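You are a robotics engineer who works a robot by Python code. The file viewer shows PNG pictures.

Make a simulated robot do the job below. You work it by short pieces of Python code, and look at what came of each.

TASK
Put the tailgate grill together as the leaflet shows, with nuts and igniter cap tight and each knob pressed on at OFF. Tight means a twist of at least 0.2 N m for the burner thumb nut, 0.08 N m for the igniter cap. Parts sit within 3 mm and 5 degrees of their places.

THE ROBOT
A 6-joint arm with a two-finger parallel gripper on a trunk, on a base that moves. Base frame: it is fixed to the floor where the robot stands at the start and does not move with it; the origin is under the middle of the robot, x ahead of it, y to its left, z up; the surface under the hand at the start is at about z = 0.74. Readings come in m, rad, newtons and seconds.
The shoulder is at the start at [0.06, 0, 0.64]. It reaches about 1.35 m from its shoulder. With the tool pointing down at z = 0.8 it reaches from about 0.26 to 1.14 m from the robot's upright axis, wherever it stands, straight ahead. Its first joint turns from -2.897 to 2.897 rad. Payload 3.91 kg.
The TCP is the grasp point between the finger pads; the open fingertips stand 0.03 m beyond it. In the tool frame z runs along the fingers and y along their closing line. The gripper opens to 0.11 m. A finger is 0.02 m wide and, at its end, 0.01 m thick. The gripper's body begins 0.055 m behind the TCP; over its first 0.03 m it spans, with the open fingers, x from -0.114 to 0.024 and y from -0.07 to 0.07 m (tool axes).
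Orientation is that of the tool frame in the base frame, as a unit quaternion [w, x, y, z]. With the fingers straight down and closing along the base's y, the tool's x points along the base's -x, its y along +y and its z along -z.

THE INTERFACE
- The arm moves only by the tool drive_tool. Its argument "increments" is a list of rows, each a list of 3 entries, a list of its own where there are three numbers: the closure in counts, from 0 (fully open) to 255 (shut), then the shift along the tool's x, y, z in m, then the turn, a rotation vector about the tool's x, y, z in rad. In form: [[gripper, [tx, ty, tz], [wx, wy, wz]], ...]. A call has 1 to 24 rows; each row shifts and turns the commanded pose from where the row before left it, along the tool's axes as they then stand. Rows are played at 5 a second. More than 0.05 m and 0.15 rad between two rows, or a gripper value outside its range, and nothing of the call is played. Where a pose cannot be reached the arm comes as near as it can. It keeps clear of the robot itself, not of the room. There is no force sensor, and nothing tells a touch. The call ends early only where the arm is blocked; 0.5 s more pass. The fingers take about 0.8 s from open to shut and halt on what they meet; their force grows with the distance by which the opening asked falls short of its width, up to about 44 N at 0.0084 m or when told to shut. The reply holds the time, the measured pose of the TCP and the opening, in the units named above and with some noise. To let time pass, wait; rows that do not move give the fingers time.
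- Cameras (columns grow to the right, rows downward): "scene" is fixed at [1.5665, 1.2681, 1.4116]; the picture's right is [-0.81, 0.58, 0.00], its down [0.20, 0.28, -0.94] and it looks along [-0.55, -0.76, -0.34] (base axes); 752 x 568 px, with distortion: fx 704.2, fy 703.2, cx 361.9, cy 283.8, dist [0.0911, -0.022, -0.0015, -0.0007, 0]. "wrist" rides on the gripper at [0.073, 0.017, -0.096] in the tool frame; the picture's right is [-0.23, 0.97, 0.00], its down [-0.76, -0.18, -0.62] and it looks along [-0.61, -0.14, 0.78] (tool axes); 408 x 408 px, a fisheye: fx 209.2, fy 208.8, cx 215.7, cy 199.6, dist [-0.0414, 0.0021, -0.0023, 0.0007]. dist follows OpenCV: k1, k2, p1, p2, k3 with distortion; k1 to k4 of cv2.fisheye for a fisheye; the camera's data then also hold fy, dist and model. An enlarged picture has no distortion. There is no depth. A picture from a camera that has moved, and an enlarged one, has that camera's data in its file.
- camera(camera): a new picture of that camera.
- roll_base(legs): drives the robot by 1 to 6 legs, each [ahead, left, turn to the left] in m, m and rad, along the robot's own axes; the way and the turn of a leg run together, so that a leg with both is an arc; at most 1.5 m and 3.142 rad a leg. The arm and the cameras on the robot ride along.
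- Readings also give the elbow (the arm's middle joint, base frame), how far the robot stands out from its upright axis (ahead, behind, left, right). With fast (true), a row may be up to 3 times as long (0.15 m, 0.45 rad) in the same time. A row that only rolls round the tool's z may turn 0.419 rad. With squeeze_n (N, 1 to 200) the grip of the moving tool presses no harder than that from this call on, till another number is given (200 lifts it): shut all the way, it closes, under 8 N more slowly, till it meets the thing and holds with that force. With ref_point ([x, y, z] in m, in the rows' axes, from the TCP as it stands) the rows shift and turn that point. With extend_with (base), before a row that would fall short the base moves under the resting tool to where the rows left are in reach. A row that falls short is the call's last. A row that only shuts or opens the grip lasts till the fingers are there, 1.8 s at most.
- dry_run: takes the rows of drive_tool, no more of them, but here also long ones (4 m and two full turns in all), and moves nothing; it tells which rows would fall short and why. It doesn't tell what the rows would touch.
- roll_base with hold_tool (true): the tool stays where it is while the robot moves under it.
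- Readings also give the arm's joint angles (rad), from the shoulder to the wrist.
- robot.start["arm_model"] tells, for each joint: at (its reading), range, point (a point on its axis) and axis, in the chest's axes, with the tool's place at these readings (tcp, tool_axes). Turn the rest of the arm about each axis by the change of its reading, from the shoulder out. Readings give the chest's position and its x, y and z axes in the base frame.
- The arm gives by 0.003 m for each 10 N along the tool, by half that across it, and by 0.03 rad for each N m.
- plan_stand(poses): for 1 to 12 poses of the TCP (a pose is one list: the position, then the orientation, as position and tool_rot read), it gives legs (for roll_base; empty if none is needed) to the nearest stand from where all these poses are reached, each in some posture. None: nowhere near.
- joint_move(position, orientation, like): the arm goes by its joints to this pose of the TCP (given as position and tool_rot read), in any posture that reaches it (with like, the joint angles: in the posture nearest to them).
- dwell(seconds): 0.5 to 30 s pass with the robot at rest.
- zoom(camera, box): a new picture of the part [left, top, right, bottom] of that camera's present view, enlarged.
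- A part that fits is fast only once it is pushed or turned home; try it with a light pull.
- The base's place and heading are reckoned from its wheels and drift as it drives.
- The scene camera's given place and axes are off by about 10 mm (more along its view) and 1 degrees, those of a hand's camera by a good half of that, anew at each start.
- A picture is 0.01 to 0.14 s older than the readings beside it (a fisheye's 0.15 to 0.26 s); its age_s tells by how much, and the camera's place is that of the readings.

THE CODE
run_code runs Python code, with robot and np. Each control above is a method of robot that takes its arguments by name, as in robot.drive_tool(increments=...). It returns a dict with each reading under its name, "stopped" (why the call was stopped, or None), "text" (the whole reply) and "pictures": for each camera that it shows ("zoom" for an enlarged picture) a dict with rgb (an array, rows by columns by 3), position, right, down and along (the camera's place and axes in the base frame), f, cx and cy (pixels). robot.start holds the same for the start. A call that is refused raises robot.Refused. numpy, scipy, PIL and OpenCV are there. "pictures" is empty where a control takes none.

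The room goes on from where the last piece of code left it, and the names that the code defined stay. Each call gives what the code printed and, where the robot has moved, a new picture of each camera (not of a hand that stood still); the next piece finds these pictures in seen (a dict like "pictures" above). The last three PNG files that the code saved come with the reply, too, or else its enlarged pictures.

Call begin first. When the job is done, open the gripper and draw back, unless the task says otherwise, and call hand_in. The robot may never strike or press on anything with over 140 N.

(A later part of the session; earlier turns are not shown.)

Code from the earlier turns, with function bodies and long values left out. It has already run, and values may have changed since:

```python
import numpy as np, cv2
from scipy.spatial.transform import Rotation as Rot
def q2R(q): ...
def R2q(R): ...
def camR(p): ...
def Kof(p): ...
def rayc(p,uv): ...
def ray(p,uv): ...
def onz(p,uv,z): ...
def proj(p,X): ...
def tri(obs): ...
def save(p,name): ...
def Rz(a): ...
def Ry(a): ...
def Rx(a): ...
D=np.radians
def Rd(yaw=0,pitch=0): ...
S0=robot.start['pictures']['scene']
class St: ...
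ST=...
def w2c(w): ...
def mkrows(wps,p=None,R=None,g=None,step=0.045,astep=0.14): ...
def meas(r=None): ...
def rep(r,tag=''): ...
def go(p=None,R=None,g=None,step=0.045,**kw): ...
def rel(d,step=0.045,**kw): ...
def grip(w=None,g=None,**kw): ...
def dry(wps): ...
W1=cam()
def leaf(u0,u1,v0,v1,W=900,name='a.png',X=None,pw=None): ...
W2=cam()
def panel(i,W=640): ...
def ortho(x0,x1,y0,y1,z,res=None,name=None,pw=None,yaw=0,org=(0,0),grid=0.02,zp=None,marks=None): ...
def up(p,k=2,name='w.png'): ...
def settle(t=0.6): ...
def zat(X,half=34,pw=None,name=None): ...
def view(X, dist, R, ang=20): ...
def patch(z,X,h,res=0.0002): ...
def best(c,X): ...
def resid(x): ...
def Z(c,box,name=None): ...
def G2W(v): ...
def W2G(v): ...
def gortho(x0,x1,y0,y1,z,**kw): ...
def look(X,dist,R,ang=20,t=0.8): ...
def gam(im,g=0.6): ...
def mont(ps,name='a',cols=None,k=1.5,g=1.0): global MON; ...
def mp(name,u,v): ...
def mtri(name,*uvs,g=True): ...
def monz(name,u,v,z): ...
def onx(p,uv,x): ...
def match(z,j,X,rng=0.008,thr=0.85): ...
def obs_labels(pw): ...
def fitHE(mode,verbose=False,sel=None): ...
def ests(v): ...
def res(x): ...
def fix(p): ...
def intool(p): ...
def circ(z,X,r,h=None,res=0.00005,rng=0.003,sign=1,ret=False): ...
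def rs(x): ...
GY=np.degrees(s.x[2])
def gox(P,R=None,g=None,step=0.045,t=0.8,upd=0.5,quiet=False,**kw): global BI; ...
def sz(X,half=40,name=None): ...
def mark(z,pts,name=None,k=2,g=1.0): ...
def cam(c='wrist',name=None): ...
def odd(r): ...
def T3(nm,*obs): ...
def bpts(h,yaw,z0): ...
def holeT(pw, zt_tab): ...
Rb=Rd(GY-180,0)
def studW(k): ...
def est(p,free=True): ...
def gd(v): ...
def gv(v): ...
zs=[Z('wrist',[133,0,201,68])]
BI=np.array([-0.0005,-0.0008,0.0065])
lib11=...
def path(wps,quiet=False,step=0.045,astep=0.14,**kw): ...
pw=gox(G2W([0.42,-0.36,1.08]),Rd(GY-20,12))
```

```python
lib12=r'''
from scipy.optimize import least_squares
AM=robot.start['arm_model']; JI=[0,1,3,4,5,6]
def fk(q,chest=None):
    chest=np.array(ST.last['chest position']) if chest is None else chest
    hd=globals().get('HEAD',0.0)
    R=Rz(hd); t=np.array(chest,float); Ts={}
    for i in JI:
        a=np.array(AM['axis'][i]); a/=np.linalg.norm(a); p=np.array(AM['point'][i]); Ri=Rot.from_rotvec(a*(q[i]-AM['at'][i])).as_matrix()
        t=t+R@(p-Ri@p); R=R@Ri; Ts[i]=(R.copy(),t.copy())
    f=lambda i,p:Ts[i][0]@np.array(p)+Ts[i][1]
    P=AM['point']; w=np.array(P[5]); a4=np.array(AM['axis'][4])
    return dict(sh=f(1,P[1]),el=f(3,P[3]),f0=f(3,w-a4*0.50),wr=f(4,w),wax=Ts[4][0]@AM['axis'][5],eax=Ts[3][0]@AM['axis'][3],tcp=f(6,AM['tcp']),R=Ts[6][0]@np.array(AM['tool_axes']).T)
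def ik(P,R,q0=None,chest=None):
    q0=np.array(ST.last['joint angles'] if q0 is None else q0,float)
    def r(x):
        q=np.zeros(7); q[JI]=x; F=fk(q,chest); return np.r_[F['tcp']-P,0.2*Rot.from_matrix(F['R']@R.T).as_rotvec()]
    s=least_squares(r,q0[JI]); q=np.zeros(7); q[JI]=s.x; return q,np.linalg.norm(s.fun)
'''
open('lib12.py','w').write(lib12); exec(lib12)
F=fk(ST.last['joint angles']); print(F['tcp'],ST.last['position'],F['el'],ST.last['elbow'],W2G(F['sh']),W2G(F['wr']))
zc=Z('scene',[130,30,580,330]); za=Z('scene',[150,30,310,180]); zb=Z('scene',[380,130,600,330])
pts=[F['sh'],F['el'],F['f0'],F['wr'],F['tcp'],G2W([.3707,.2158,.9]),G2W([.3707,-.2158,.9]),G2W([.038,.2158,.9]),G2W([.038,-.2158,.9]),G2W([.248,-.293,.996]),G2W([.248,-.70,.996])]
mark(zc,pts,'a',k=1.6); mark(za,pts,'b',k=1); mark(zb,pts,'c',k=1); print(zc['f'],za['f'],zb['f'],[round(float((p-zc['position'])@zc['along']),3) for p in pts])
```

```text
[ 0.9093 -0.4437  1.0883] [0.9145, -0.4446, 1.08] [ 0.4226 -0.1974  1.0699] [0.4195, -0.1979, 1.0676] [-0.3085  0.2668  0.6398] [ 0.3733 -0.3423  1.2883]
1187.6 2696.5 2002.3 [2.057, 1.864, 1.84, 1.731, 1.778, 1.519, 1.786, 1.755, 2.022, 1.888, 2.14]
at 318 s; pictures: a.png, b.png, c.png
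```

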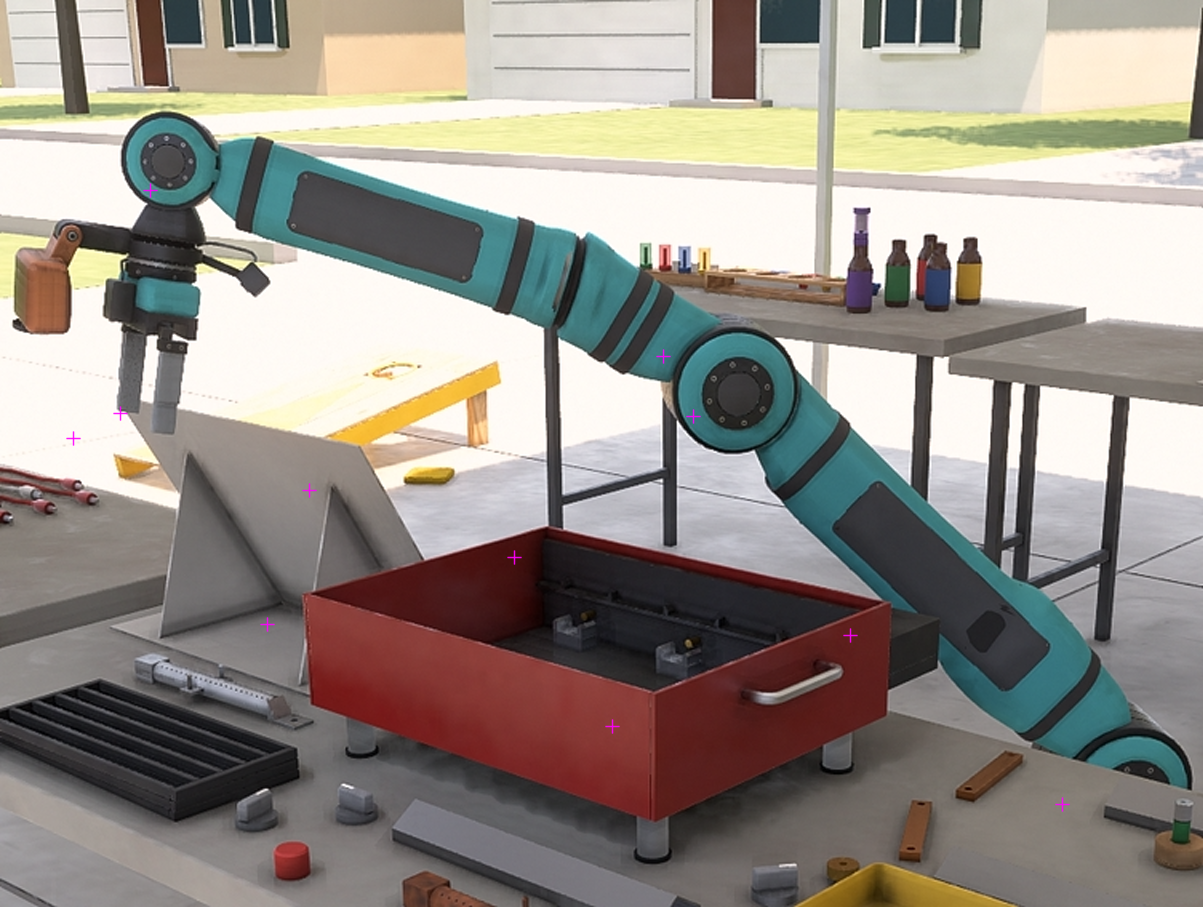

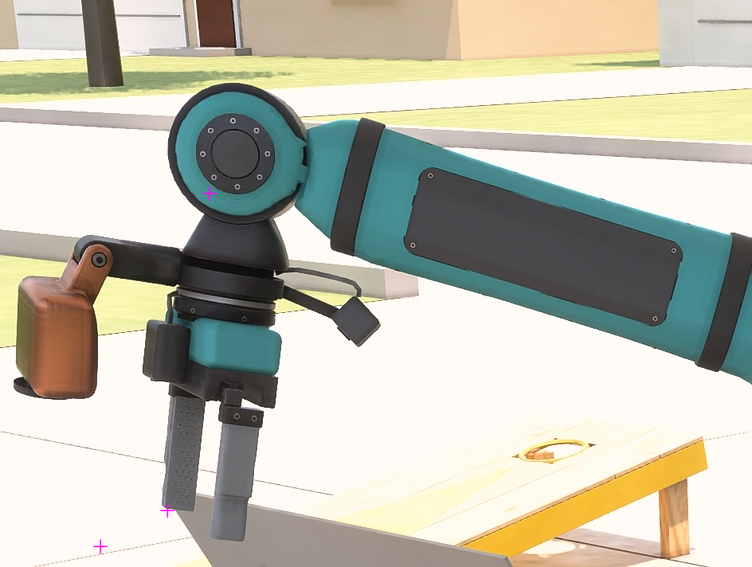

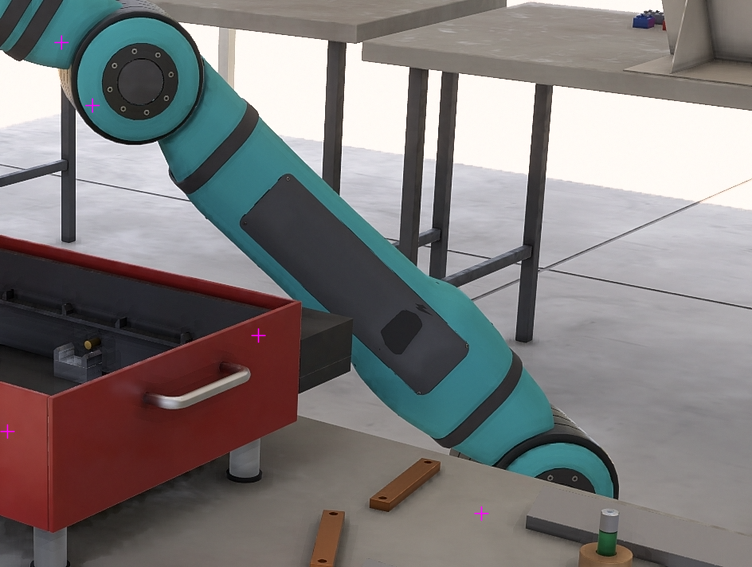

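```python
obj=np.array([G2W([.3707,.2158,.9]),G2W([.3707,-.2158,.9]),G2W([.038,.2158,.9]),G2W([.038,-.2158,.9]),G2W([.3707,.2158,.797]),G2W([.3707,-.2158,.797])])
uv=np.array([(653,693),(305,594),(889,604),(548,528),(653,821),(311,704)])/1.6-.5
def rs(x):
    q=dict(zc); q['position']=zc['position']+x[3:]; q['right'],q['down'],q['along']=(Rot.from_rotvec(x[:3]).as_matrix()@camR(zc)).T
    return np.r_[(proj(q,obj)-uv).ravel(),x[3:]/0.01]
s=least_squares(rs,np.zeros(6)); SC=s.x; print(np.degrees(SC[:3]),SC[3:],s.fun)
def sfix(p):
    if p.get('fixed'): return p
    Rc=Rot.from_rotvec(SC[:3]).as_matrix()@camR(p); p['position']=np.array(p['position'])+SC[3:]; p['right'],p['down'],p['along']=Rc.T; p['fixed']=True; return p
sfix(S0); sfix(zc)
def sz(X,half=40,name=None):
    u,v=proj(S0,X); return sfix(Z('scene',[u-half*4/3,v-half,u+half*4/3,v+half],name))
print('leaflet corner',W2G(tri([(zc,np.array([361,447])/1.6),(W2,(349,160))])[0]),W2G(tri([(zc,np.array([361,447])/1.6),(W1,(338,138))])[0]),W2G(tri([(zc,np.array([122,399])/1.6),(W1,(160,182))])[0]))
lib13=r'''
def dbox(P,lo,hi):
    d=np.maximum(np.array(lo)-P,P-np.array(hi)); return np.linalg.norm(np.maximum(d,0),axis=1)+np.minimum(d.max(1),0)
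LEAF=(np.array([0.07,0.745]),np.array([0.252,1.003]))
def dleaf(P):
    a,b=LEAF; u=(b-a)/np.linalg.norm(b-a); n=np.array([u[1],-u[0]]); q=P[:,[0,2]]-a
    d1=dbox(np.c_[q@u,P[:,1],q@n],[0,-0.705,-0.003],[np.linalg.norm(b-a),-0.29,0.003])
    return np.minimum(d1,dbox(P,[0.17,-0.625,0.74],[0.262,-0.37,0.92]))
def clear(q,chest=None,hand=True):
    F=fk(q,chest); t=np.linspace(0,1,30)[:,None]; R=F['R']; o={}
    parts={'upper':(F['sh']+t*(F['el']-F['sh']),np.where((t[:,0]>.15)&(t[:,0]<.45),.068,.058)),'fore':(F['f0']+t*(F['wr']-F['f0']),0.047),
      'elbow':(F['el']+(t-.5)*.06*F['eax'],0.07),'wrist':(F['wr']+(t-.5)*.05*F['wax'],0.05),'neck':(F['tcp']-R[:,2]*(0.10+0.1*t),0.042)}
    if hand:
        parts['cam']=(F['tcp']+(np.array([[0.076,0.02,-0.105]]))@R.T,0.02)
        g=np.array([[x,y,z] for x in (-.024,.024) for y in np.linspace(-.06,.06,7) for z in (-.055,-.08,-.1)]+[[x,y,z] for x in (-.114,-.09,-.065) for y in (-.035,0,.035) for z in (-.055,-.09,-.13)])
        parts['body']=(F['tcp']+g@R.T,0)
    for n,(P,r) in parts.items():
        P=W2G(P)
        for m,d in dict(table=dbox(P,[-.088,-.735,.70],[.585,.74,.74]),box=dbox(P,[.038,-.216,.79],[.371,.216,.90]),panel=dbox(P,[-.037,-.216,.815],[.04,.216,.866]),leaf=dleaf(P)).items(): o[n+'/'+m]=float((d-r).min())
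    return sorted([(round(v,3),k) for k,v in o.items()])
def chk(P,R,db=(0,0),n=4,q0=None):
    ch=np.array(ST.last['chest position'])+gd([db[0],db[1],0]); q,e=ik(P,R,q0,ch); print(np.round(q,2),'e%.3f'%e,clear(q,ch)[:n]); return q
'''
open('lib13.py','w').write(lib13); exec(lib13)
for db in [(0,0),(0,0.1),(0,-0.12),(0.03,0.12)]:
    print('base shift',db)
    for yg,roll,pit in [(-0.335,0,0),(-0.335,17,0),(-0.34,17,8),(-0.40,17,25)]:
        R=Rz(D(GY))@Ry(D(roll))@Rd(-90,pit); chk(G2W([0.33,yg,0.752])-R[:,2]*0.024,R,db)
    print(' grate'); chk(G2W([0.48,-0.33,0.775]),Rd(GY-90,0),db)
```

```text
[ 0.3108 -0.916   0.621 ] [ 0.0045 -0.013  -0.0056] [-0.3799  2.5257 -0.8907  2.1122  0.5411 -0.0188  0.8288  0.181  -0.0734 -2.8882 -0.03   -1.9064  0.4505 -1.2963 -0.555 ]
leaflet corner [ 0.2128 -0.3067  1.0036] [ 0.2192 -0.2986  1.0054] [ 0.218  -0.7085  0.9994]
base shift (0, 0)
[ 0.53  0.55  0.    1.37 -0.    1.23  0.82] e0.000 [(-0.026, 'fore/leaf'), (0.012, 'wrist/leaf'), (0.014, 'body/leaf'), (0.023, 'cam/box')]
[ 0.48  0.64  0.    1.23 -0.19  1.5   0.9 ] e0.000 [(0.012, 'fore/leaf'), (0.026, 'cam/box'), (0.035, 'body/leaf'), (0.043, 'upper/panel')]
[ 0.45  0.61  0.    1.29 -0.3   1.4   0.94] e0.000 [(0.013, 'cam/box'), (0.029, 'fore/leaf'), (0.039, 'body/leaf'), (0.05, 'upper/panel')]
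[ 0.45  0.6   0.    1.33 -0.56  1.2   1.03] e0.000 [(0.029, 'fore/leaf'), (0.033, 'wrist/box'), (0.035, 'body/leaf'), (0.041, 'cam/box')]
 grate
[ 0.42  0.76  0.    1.   -0.    1.38  0.92] e0.000 [(-0.005, 'upper/panel'), (0.028, 'upper/box'), (0.03, 'upper/table'), (0.058, 'fore/leaf')]
base shift (0, 0.1)
[ 0.6   0.68  0.    1.15 -0.    1.32  0.74] e0.000 [(-0.022, 'fore/leaf'), (0.011, 'wrist/leaf'), (0.014, 'body/leaf'), (0.023, 'cam/box')]
[ 0.55  0.78  0.    0.98 -0.21  1.59  0.81] e0.000 [(0.009, 'upper/panel'), (0.022, 'fore/leaf'), (0.026, 'cam/box'), (0.035, 'body/leaf')]
[ 0.53  0.74  0.    1.06 -0.31  1.47  0.84] e0.000 [(0.013, 'cam/box'), (0.021, 'upper/panel'), (0.038, 'fore/leaf'), (0.039, 'body/leaf')]
[ 0.53  0.73  0.    1.11 -0.55  1.24  0.91] e0.000 [(0.024, 'upper/panel'), (0.032, 'fore/box'), (0.035, 'body/leaf'), (0.035, 'wrist/box')]
 grate
[ 0.49  0.93  0.    0.68 -0.    1.53  0.85] e0.000 [(-0.055, 'upper/panel'), (-0.034, 'upper/box'), (-0.014, 'elbow/box'), (-0.002, 'upper/table')]
base shift (0, -0.12)
[ 0.42  0.42  0.    1.58 -0.    1.15  0.93] e0.000 [(-0.027, 'fore/leaf'), (0.014, 'body/leaf'), (0.014, 'wrist/leaf'), (0.023, 'cam/box')]
[ 0.37  0.51  0.    1.45 -0.17  1.43  1.02] e0.000 [(0.004, 'fore/leaf'), (0.026, 'cam/box'), (0.035, 'body/leaf'), (0.068, 'neck/leaf')]
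[ 0.34  0.49  0.    1.49 -0.29  1.35  1.07] e0.000 [(0.013, 'cam/box'), (0.018, 'fore/leaf'), (0.039, 'body/leaf'), (0.051, 'wrist/box')]
[ 0.34  0.49  0.    1.53 -0.57  1.19  1.17] e0.000 [(0.016, 'fore/leaf'), (0.031, 'wrist/box'), (0.035, 'body/leaf'), (0.041, 'cam/box')]
 grate
[ 0.31  0.63  0.    1.24 -0.    1.28  1.03] e0.000 [(0.029, 'upper/panel'), (0.045, 'fore/leaf'), (0.052, 'upper/table'), (0.07, 'upper/box')]
base shift (0.03, 0.12)
[ 0.64  0.67  0.    1.16 -0.    1.31  0.7 ] e0.000 [(-0.018, 'fore/leaf'), (0.01, 'wrist/leaf'), (0.014, 'body/leaf'), (0.023, 'cam/box')]
[ 0.59  0.77  0.    1.01 -0.22  1.57  0.77] e0.000 [(-0.003, 'upper/panel'), (0.023, 'upper/table'), (0.026, 'cam/box'), (0.026, 'fore/leaf')]
[ 0.57  0.72  0.    1.09 -0.31  1.44  0.81] e0.000 [(0.007, 'upper/panel'), (0.013, 'cam/box'), (0.029, 'upper/table'), (0.039, 'body/leaf')]
[ 0.57  0.71  0.    1.14 -0.55  1.21  0.88] e0.000 [(0.01, 'upper/panel'), (0.03, 'upper/table'), (0.033, 'fore/box'), (0.035, 'body/leaf')]
 grate
[ 0.53  0.91  0.    0.73 -0.    1.51  0.81] e0.000 [(-0.057, 'upper/panel'), (-0.035, 'upper/box'), (-0.013, 'upper/table'), (-0.0, 'elbow/box')]
at 318 s; pictures: none, as the robot has not moved
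```

```python
lib14=r'''
LEAF=(np.array([0.07,0.745]),np.array([0.222,1.006]))
def dleaf(P):
    a,b=LEAF; u=(b-a)/np.linalg.norm(b-a); n=np.array([u[1],-u[0]]); q=P[:,[0,2]]-a
    d=dbox(np.c_[q@u,P[:,1],q@n],[0,-0.71,-0.003],[np.linalg.norm(b-a),-0.293,0.003])
    for zlo,zhi,xx in [(.74,.79,.265),(.79,.84,.248),(.84,.89,.23),(.89,.95,.212)]: d=np.minimum(d,dbox(P,[0.15,-0.625,zlo],[xx,-0.37,zhi]))
    return d
'''
open('lib14.py','w').write(lib14); exec(lib14)
for yg,roll,pit in [(-0.36,0,0),(-0.36,10,10),(-0.37,8,15),(-0.39,8,20),(-0.40,0,25),(-0.40,8,25),(-0.40,14,25)]:
    R=Rz(D(GY))@Ry(D(roll))@Rd(-90,pit); print(yg,roll,pit,end=' '); chk(G2W([0.332,yg,0.752])-R[:,2]*0.024,R)
print('C')
for yg,yaw,roll,pit in [(-0.445,90,0,0),(-0.445,90,-8,0),(-0.445,90,-14,0),(-0.40,-90,0,0)]:
    R=Rz(D(GY))@Ry(D(roll))@Rd(yaw,pit); print(yg,roll,pit,end=' '); chk(G2W([0.017,yg,0.752])-R[:,2]*0.024,R)
```

```text
-0.36 0 0 [ 0.55  0.58  0.    1.32 -0.    1.25  0.8 ] e0.000 [(-0.015, 'fore/leaf'), (0.024, 'body/leaf'), (0.043, 'wrist/leaf'), (0.048, 'cam/box')]
-0.36 10 10 [ 0.48  0.59  0.    1.32 -0.26  1.27  0.93] e0.000 [(0.027, 'cam/box'), (0.029, 'fore/leaf'), (0.039, 'body/leaf'), (0.06, 'wrist/box')]
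-0.37 8 15 [ 0.48  0.57  0.    1.36 -0.32  1.17  0.96] e0.000 [(0.027, 'cam/box'), (0.03, 'fore/leaf'), (0.036, 'body/leaf'), (0.049, 'wrist/box')]
-0.39 8 20 [ 0.48  0.57  0.    1.36 -0.4   1.11  0.99] e0.000 [(0.028, 'fore/leaf'), (0.036, 'body/leaf'), (0.038, 'cam/box'), (0.045, 'wrist/box')]
-0.4 0 25 [ 0.5   0.52  0.    1.45 -0.41  0.91  1.06] e0.000 [(0.017, 'fore/leaf'), (0.024, 'body/leaf'), (0.034, 'wrist/box'), (0.041, 'cam/box')]
-0.4 8 25 [ 0.48  0.56  0.    1.39 -0.49  1.05  1.05] e0.000 [(0.032, 'wrist/box'), (0.033, 'fore/leaf'), (0.036, 'body/leaf'), (0.041, 'cam/box')]
-0.4 14 25 [ 0.46  0.59  0.    1.35 -0.54  1.15  1.04] e0.000 [(0.032, 'wrist/box'), (0.041, 'cam/box'), (0.044, 'fore/box'), (0.045, 'fore/leaf')]
C
-0.445 0 0 [ 0.91  0.39  0.    1.62 -0.    1.13 -2.71] e0.000 [(0.034, 'body/leaf'), (0.065, 'wrist/leaf'), (0.067, 'neck/leaf'), (0.09, 'fore/leaf')]
-0.445 -8 0 [ 0.95  0.37  0.    1.65  0.14  1.07 -2.82] e0.000 [(0.048, 'body/leaf'), (0.081, 'neck/leaf'), (0.082, 'body/table'), (0.093, 'neck/table')]
-0.445 -14 0 [ 0.98  0.36  0.    1.68  0.26  1.03 -2.91] e0.000 [(0.058, 'body/leaf'), (0.074, 'body/table'), (0.09, 'neck/table'), (0.091, 'neck/leaf')]
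-0.4 0 0 [ 0.89  0.33  0.    1.71 -0.    1.1   0.46] e0.000 [(0.034, 'body/leaf'), (0.065, 'wrist/leaf'), (0.067, 'neck/leaf'), (0.074, 'cam/leaf')]
at 318 s; pictures: none, as the robot has not moved
```

```python
lib15=r'''
def cpath(wps,n=3):
    rows,poses=mkrows(wps,step=0.03,astep=0.15); q=None; best={}
    for p,R,g in poses:
        q,e=ik(p+BI,R,q)
        for v,k in clear(q): best[k]=min(best.get(k,9),v)
    o=sorted((v,k) for k,v in best.items()); print('clearance',o[:n],'q',np.round(q,2)); return o[0][0]
def safe(wps,m=0.012,**kw):
    assert cpath(wps)>m,'too close; not moved'
    return path(wps,**kw)
def sgox(P,R,m=0.012,**kw):
    assert cpath([(np.array(P)-BI,R)])>m,'too close; not moved'
    return gox(P,R,**kw)
'''
open('lib15.py','w').write(lib15); exec(lib15)
RB=lambda yaw: Rz(D(yaw))@Rx(D(8))@Rd(0,15)
print(RB(GY-90)[:,2]@Rz(D(GY)))
```

```text
[ 0.1344 -0.2588 -0.9565]
at 318 s; pictures: none, as the robot has not moved
```

```python
RB=lambda yaw: Rz(D(yaw))@Rx(D(-8))@Rd(0,15)
R=RB(GY-88); print(R[:,2]@Rz(D(GY)))
pw=sgox(G2W([0.36,-0.34,1.02]),R)
pw=sgox(G2W([0.345,-0.37,0.87]),R,step=0.03)
zs=[zat(G2W([0.33,yy,0.755]),40,pw) for yy in (-0.30,-0.43)]
ims=[gortho(0.29,0.37,-0.34,-0.26,0.744,zp=zs[0],pw=pw,res=0.00012,grid=0.01),gortho(0.295,0.375,-0.47,-0.39,0.769,zp=zs[1],pw=pw,res=0.00012,grid=0.01)]
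save(np.hstack([i[:660,:660] for i in ims]),'a.png')
```

```text
[-0.1253 -0.2634 -0.9565]
clearance [(0.041, 'upper/panel'), (0.059, 'upper/table'), (0.084, 'upper/box')] q [ 0.44  0.55  0.    0.94 -0.29  1.59  0.83]
t=321 G [ 0.3597 -0.3397  1.019 ] err mm (G) [-0.3  0.3 -1. ] rot [-0.11 -0.07 -0.19] w 0.1096
clearance [(0.051, 'cam/box'), (0.067, 'fore/leaf'), (0.071, 'upper/panel')] q [ 0.48  0.55  0.    1.21 -0.3   1.32  0.87]
t=324 G [ 0.3459 -0.3706  0.8688] err mm (G) [ 0.9 -0.6 -1.2] rot [-0.05 -0.1  -0.18] w 0.1096
at 324 s; pictures: scene, wrist, a.png
```

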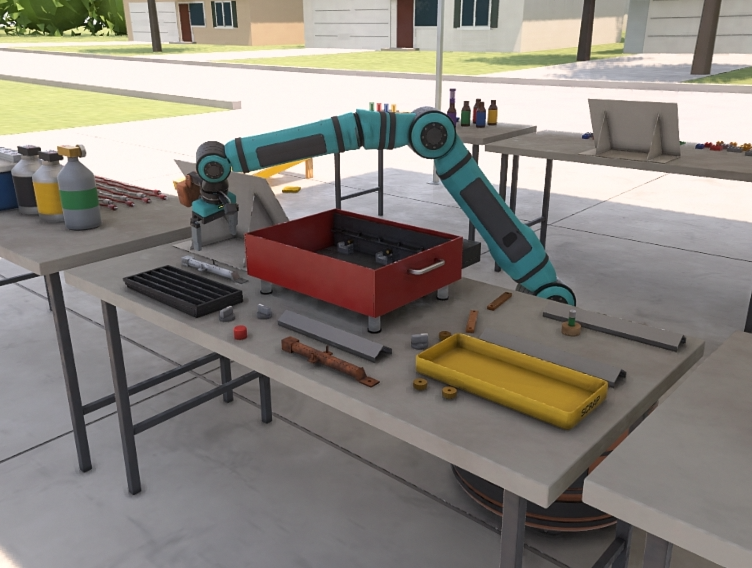

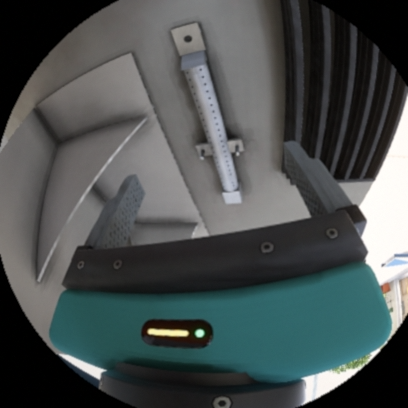

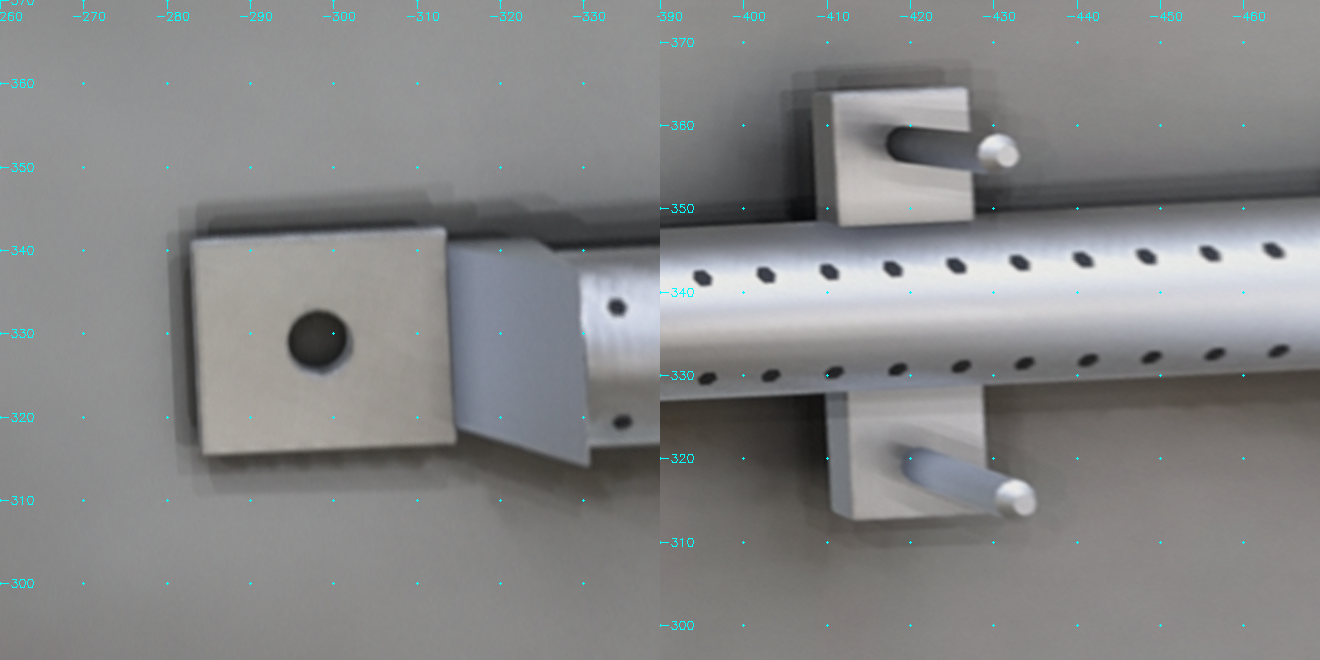

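```python
hB=G2W([0.3290,-0.2985,0.744]); yB=GY-87.1; RgB=RB(yB); uB=Rz(D(yB))[:,0]
ax=np.r_[(hB+uB*0.078)[:2],0.752]; Pg=ax-0.025*RgB[:,2]
pw=sgox(Pg-0.035*RgB[:,2],RgB,g=w2c(0.032),step=0.02); z1=zat(ax,55,pw)
pw=sgox(Pg,RgB,step=0.008); z2=zat(ax,55,pw); z3=zat(hB,36,pw); z4=sz(ax+[0,0,0.03],22)
mont([mark(z,bpts(hB,yB,0.74),k=1) for z in (z1,z2,z3)]+[z4],'a')
```

```text
clearance [(0.022, 'cam/box'), (0.041, 'fore/leaf'), (0.055, 'body/leaf')] q [ 0.48  0.55  0.    1.32 -0.31  1.21  0.9 ]
t=326 G [ 0.3398 -0.3596  0.8097] err mm (G) [-0.5  0.9  0.3] rot [ 0.07 -0.02 -0.27] w 0.0321
clearance [(0.026, 'fore/leaf'), (0.027, 'cam/box'), (0.037, 'body/leaf')] q [ 0.49  0.57  0.    1.35 -0.31  1.16  0.9 ]
t=328 G [ 0.336  -0.3685  0.7774] err mm (G) [0.1 1.2 1.5] rot [ 0.04 -0.03 -0.28] w 0.0321
at 328 s; pictures: scene, wrist, a.png
```

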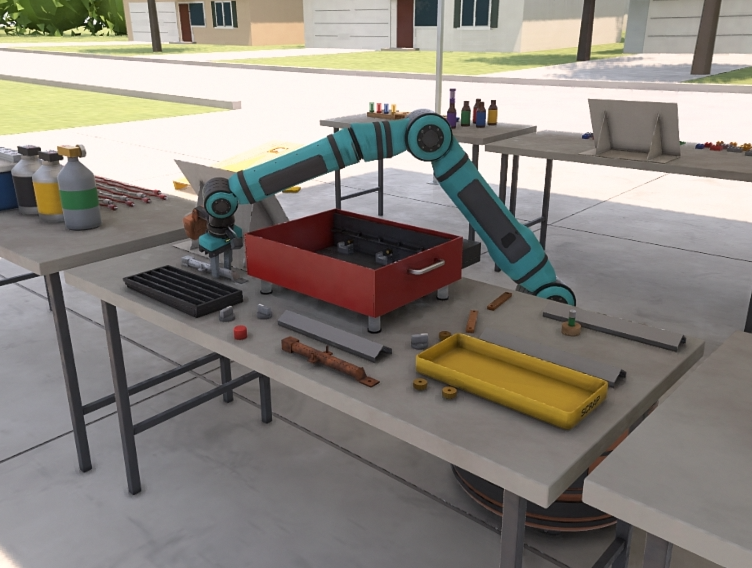

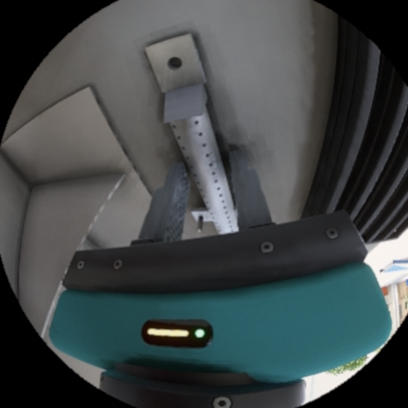

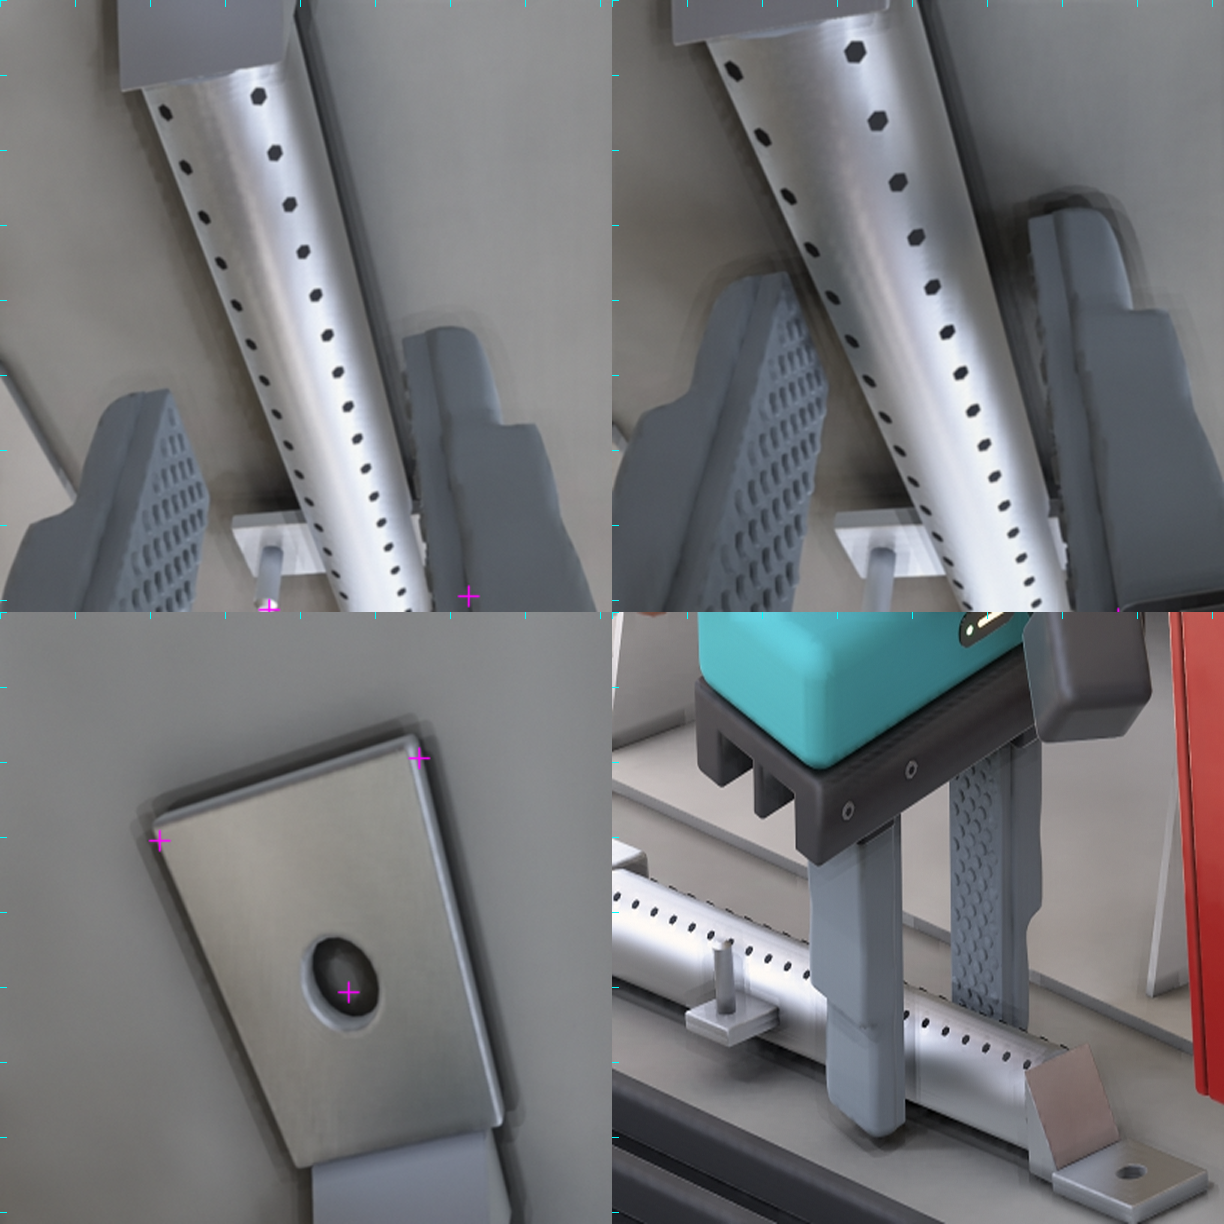

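```python
rel([0,0,-0.001],quiet=True); grip(g=255); settle(); pw=cam(); z1=zat(hB,36,pw); z1b=Z('wrist',[170,160,250,240])
Y,mx,im=circ(z1,hB,0.0041,sign=-1,ret=True); print(W2G(Y),mx,W2G(pw['tcp']))
HT=pw['R'].T@(Y-pw['tcp']); RT=RgB.T@Rz(D(yB)); print(HT)
rel([0,0,0.03],step=0.008); settle(); pw=cam(); z2=zat(pw['tcp']+pw['R']@HT,36,pw); z2b=Z('wrist',[170,160,250,240])
mont([mark(intool(z1),[HT],k=1),mark(intool(z2),[HT],k=1),z1b,z2b],'a',k=1.3); sz(G2W([.335,-.42,.8]),45,'b');
```

```text
t=329.1 p [ 0.8346 -0.4729  0.7746] err mm [-1.8  0.   5.5] rot err deg [ 0.07 -0.05 -0.3 ] w 0.0210 
[ 0.3302 -0.298   0.744 ] 0.377977829336773 [ 0.336  -0.3692  0.7754]
[0.0771 0.0019 0.0119]
 t=331.1 p [ 0.8346 -0.4731  0.8047] err mm [-1.8 -0.2  5.6] rot err deg [ 0.31  0.09 -0.16] w 0.0210
at 332 s; pictures: scene, wrist, a.png, b.png
```

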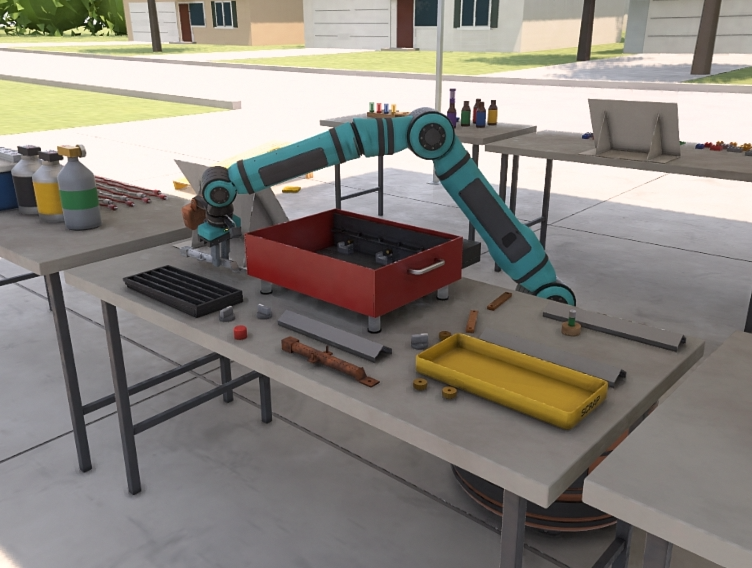

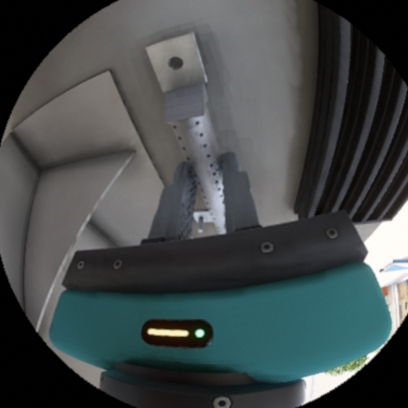

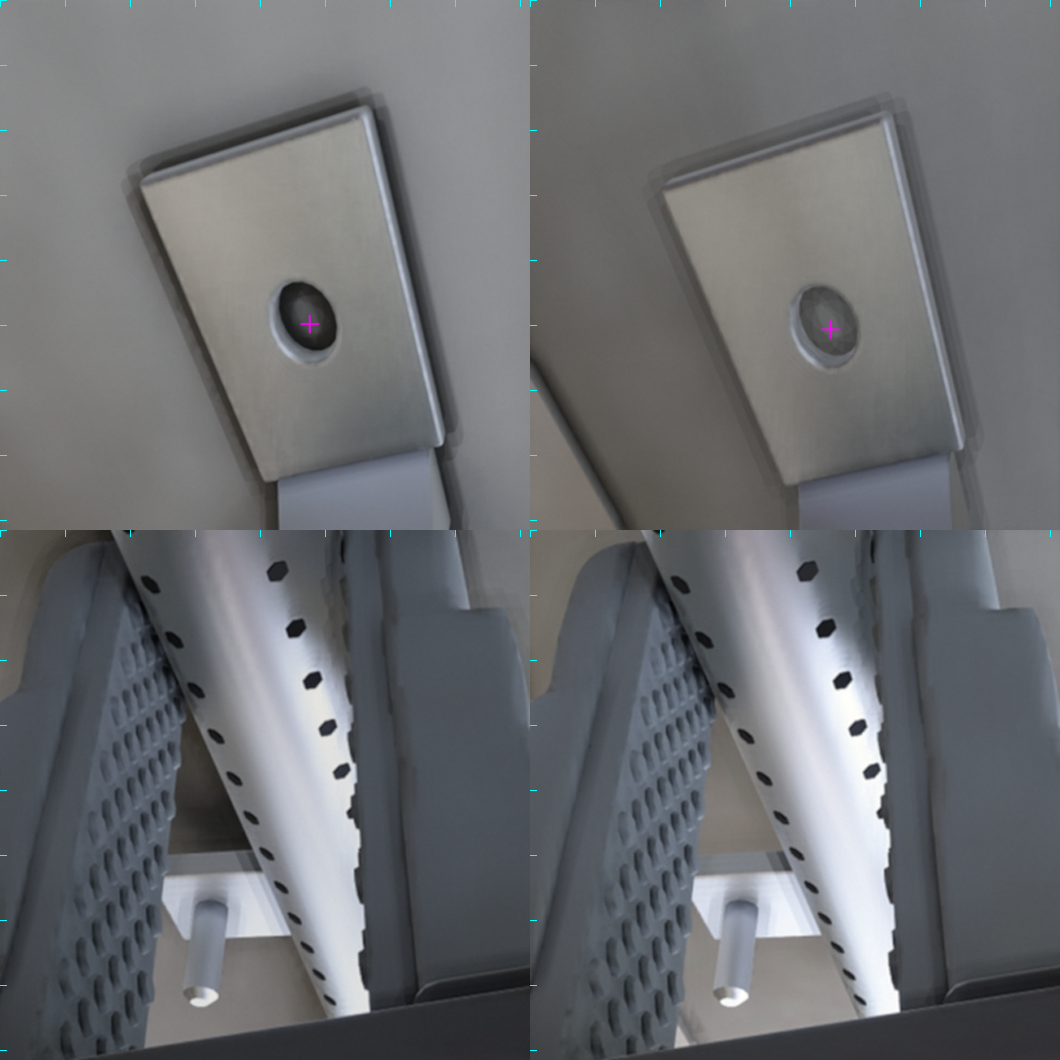

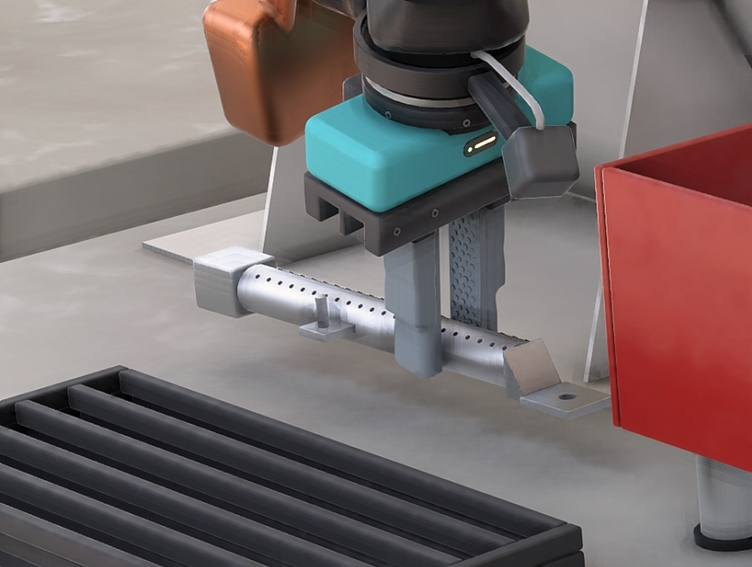

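```python
HT=pw['R'].T@(onz(*((z1,(305/1.3-.5,322/1.3-.5))),0.744)-z1['tcp']); print(HT)
Rb=RB(GY-180); Hs=studW(0); Pp=np.r_[Hs[:2],0.814]-Rb@HT; print(W2G(Pp)); chk(Pp,Rb)
safe([(G2W([0.34,-0.37,0.99])-BI,RgB),(G2W([0.30,-0.05,1.0])-BI,RgB),(np.r_[Pp[:2],1.0]-BI,Rb)],step=0.03,astep=0.1)
pw=gox(Pp+[0,0,0.06],Rb,step=0.025)
pw=gox(Pp+[0,0,0.020],Rb,step=0.012)
z=zat(pw['tcp']+pw['R']@HT,34,pw); mark(z,[Hs,pw['tcp']+pw['R']@HT],'a'); sz(G2W([0.15,0.0,0.85]),55,'b');
```

```text
[0.0774 0.0015 0.0123]
[ 0.2418 -0.0029  0.8458]
[0.23 0.18 0.   1.8  0.01 1.46 2.66] e0.000 [(-0.016, 'body/box'), (-0.001, 'neck/box'), (0.004, 'cam/box'), (0.092, 'wrist/box')]
clearance [(0.032, 'cam/box'), (0.043, 'fore/leaf'), (0.057, 'body/leaf')] q [0.23 0.13 0.   1.57 0.01 1.74 2.67]
 t=339.9 p [ 0.6603 -0.1379  1.0013] err mm [-1.2 -0.3  7.8] rot err deg [-0.04 -0.39  0.1 ] w 0.0210 
t=342 G [ 0.2413 -0.0037  0.9047] err mm (G) [-0.5 -0.8 -1.1] rot [-0.09 -0.39  0.13] w 0.0210
t=345 G [ 0.2416 -0.0028  0.8656] err mm (G) [-0.3  0.2 -0.2] rot [-0.11 -0.38  0.09] w 0.0210
at 345 s; pictures: scene, wrist, a.png, b.png
```

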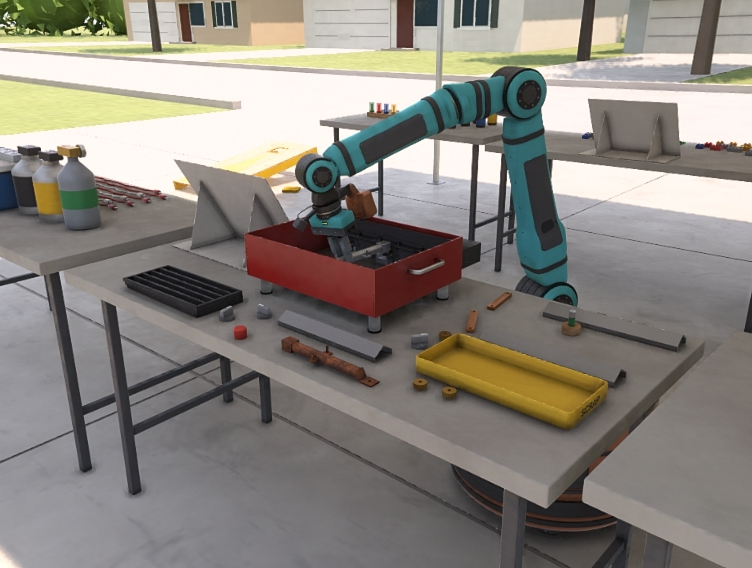

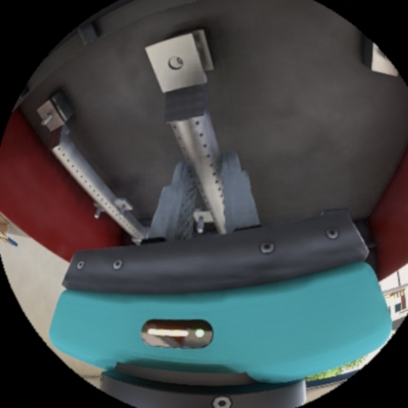

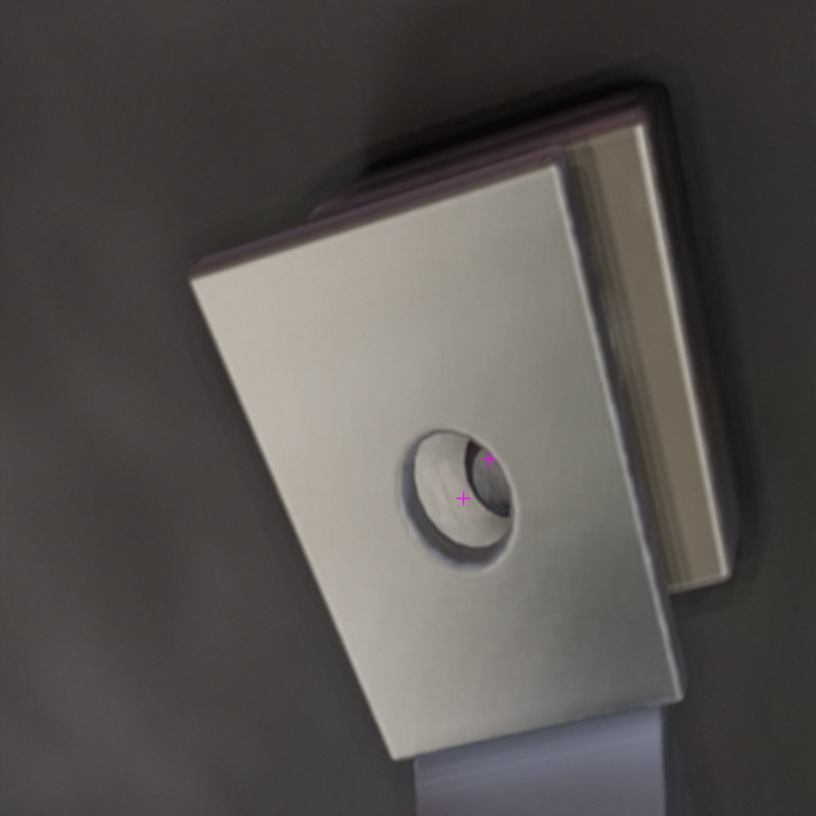

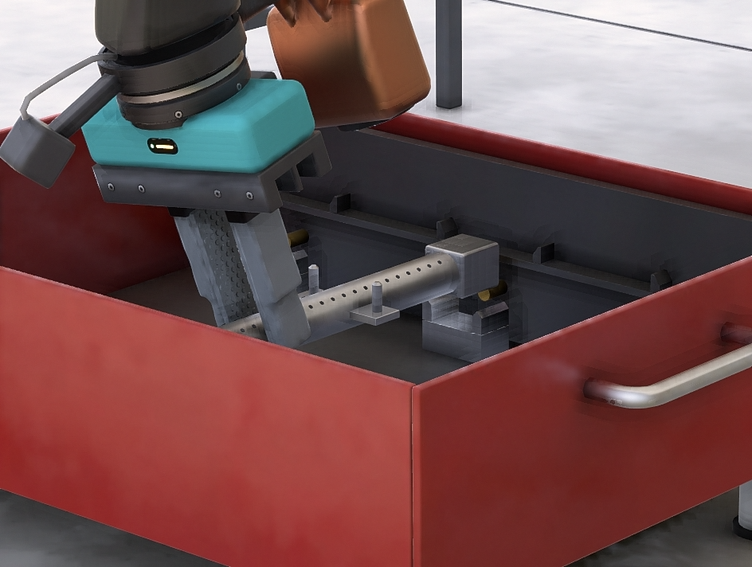

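```python
S_=onz(z,(500/2-.5,475/2-.5),0.8256); Hh=pw['tcp']+pw['R']@HT; d=S_-Hh; print(gv(d))
Rb2=Rot.from_rotvec(gd([0,D(0.3),0])).as_matrix()@Rb
zs=[]
go(ST.p+[d[0],d[1],-0.008],Rb2,step=0.004); settle(); pw=cam(); print(W2G(pw['tcp'])); zs.append(zat(pw['tcp']+pw['R']@HT,34,pw)); zs.append(sz(G2W([0.09,0,0.83]),16))
rel([0,0,-0.006],step=0.003); settle(); pw=cam(); print(W2G(pw['tcp'])); zs.append(zat(pw['tcp']+pw['R']@HT,34,pw)); zs.append(sz(G2W([0.09,0,0.83]),16))
mont(zs,'a',k=1.3,g=.7)
```

```text
[-1.07 -0.58 -8.75]
 t=345.7 p [ 0.6592 -0.1387  0.8584] err mm [-1.6 -0.7  6.6] rot err deg [ 0.1  -0.2   0.12] w 0.0210 
[ 0.2406 -0.0034  0.8578]
 t=347.1 p [ 0.6603 -0.1379  0.8526] err mm [-0.5  0.1  6.8] rot err deg [ 0.1  -0.2   0.12] w 0.0210 
[ 0.2411 -0.0032  0.8521]
at 348 s; pictures: scene, wrist, a.png
```

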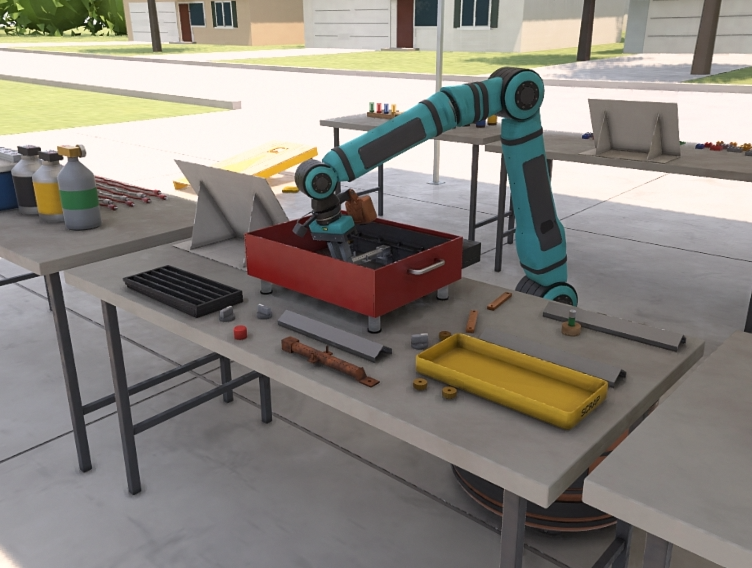

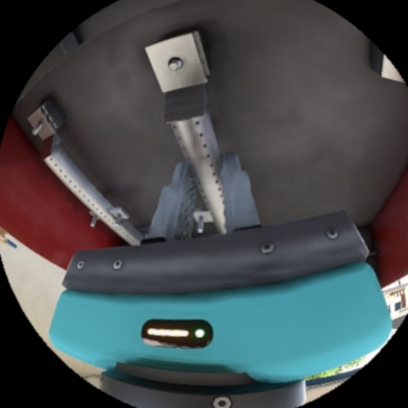

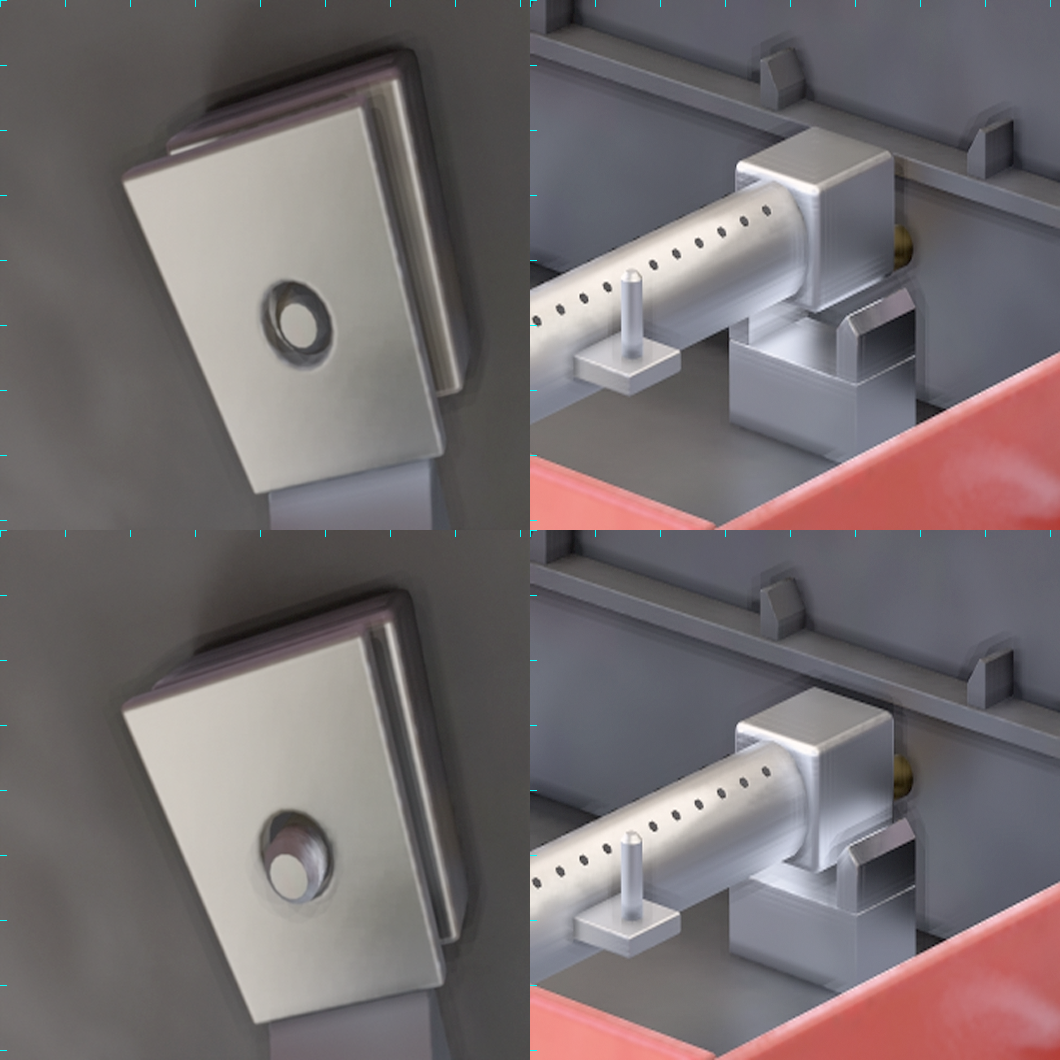

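```python
rel([0,0,-0.006],step=0.002); settle(); pw=cam(); print(W2G(pw['tcp'])); zs=[zat(Hs,34,pw),sz(G2W([0.09,0,0.83]),16)]
grip(0.034); settle(); pw=cam(); zs+=[zat(Hs,34,pw),sz(G2W([0.09,0,0.83]),16)]
go(ST.p-0.05*ST.R[:,2],step=0.015,quiet=True); rel([0,0,0.08])
mont(zs,'a',k=1.3,g=.7)
```

```text
t=348.6 p [ 0.6599 -0.1383  0.8464] err mm [-0.9 -0.3  6.6] rot err deg [ 0.1  -0.2   0.12] w 0.0210 
[ 0.2406 -0.0032  0.8462]
 t=349.8 p [ 0.6596 -0.1382  0.8459] err mm [-1.2 -0.2  6.1] rot err deg [ 0.21 -0.19  0.1 ] w 0.0339 
 t=352.7 p [ 0.6725 -0.1429  0.9726] err mm [-2.7 -1.4  5. ] rot err deg [ 0.1  -0.2   0.12] w 0.0339
at 353 s; pictures: scene, wrist, a.png
```

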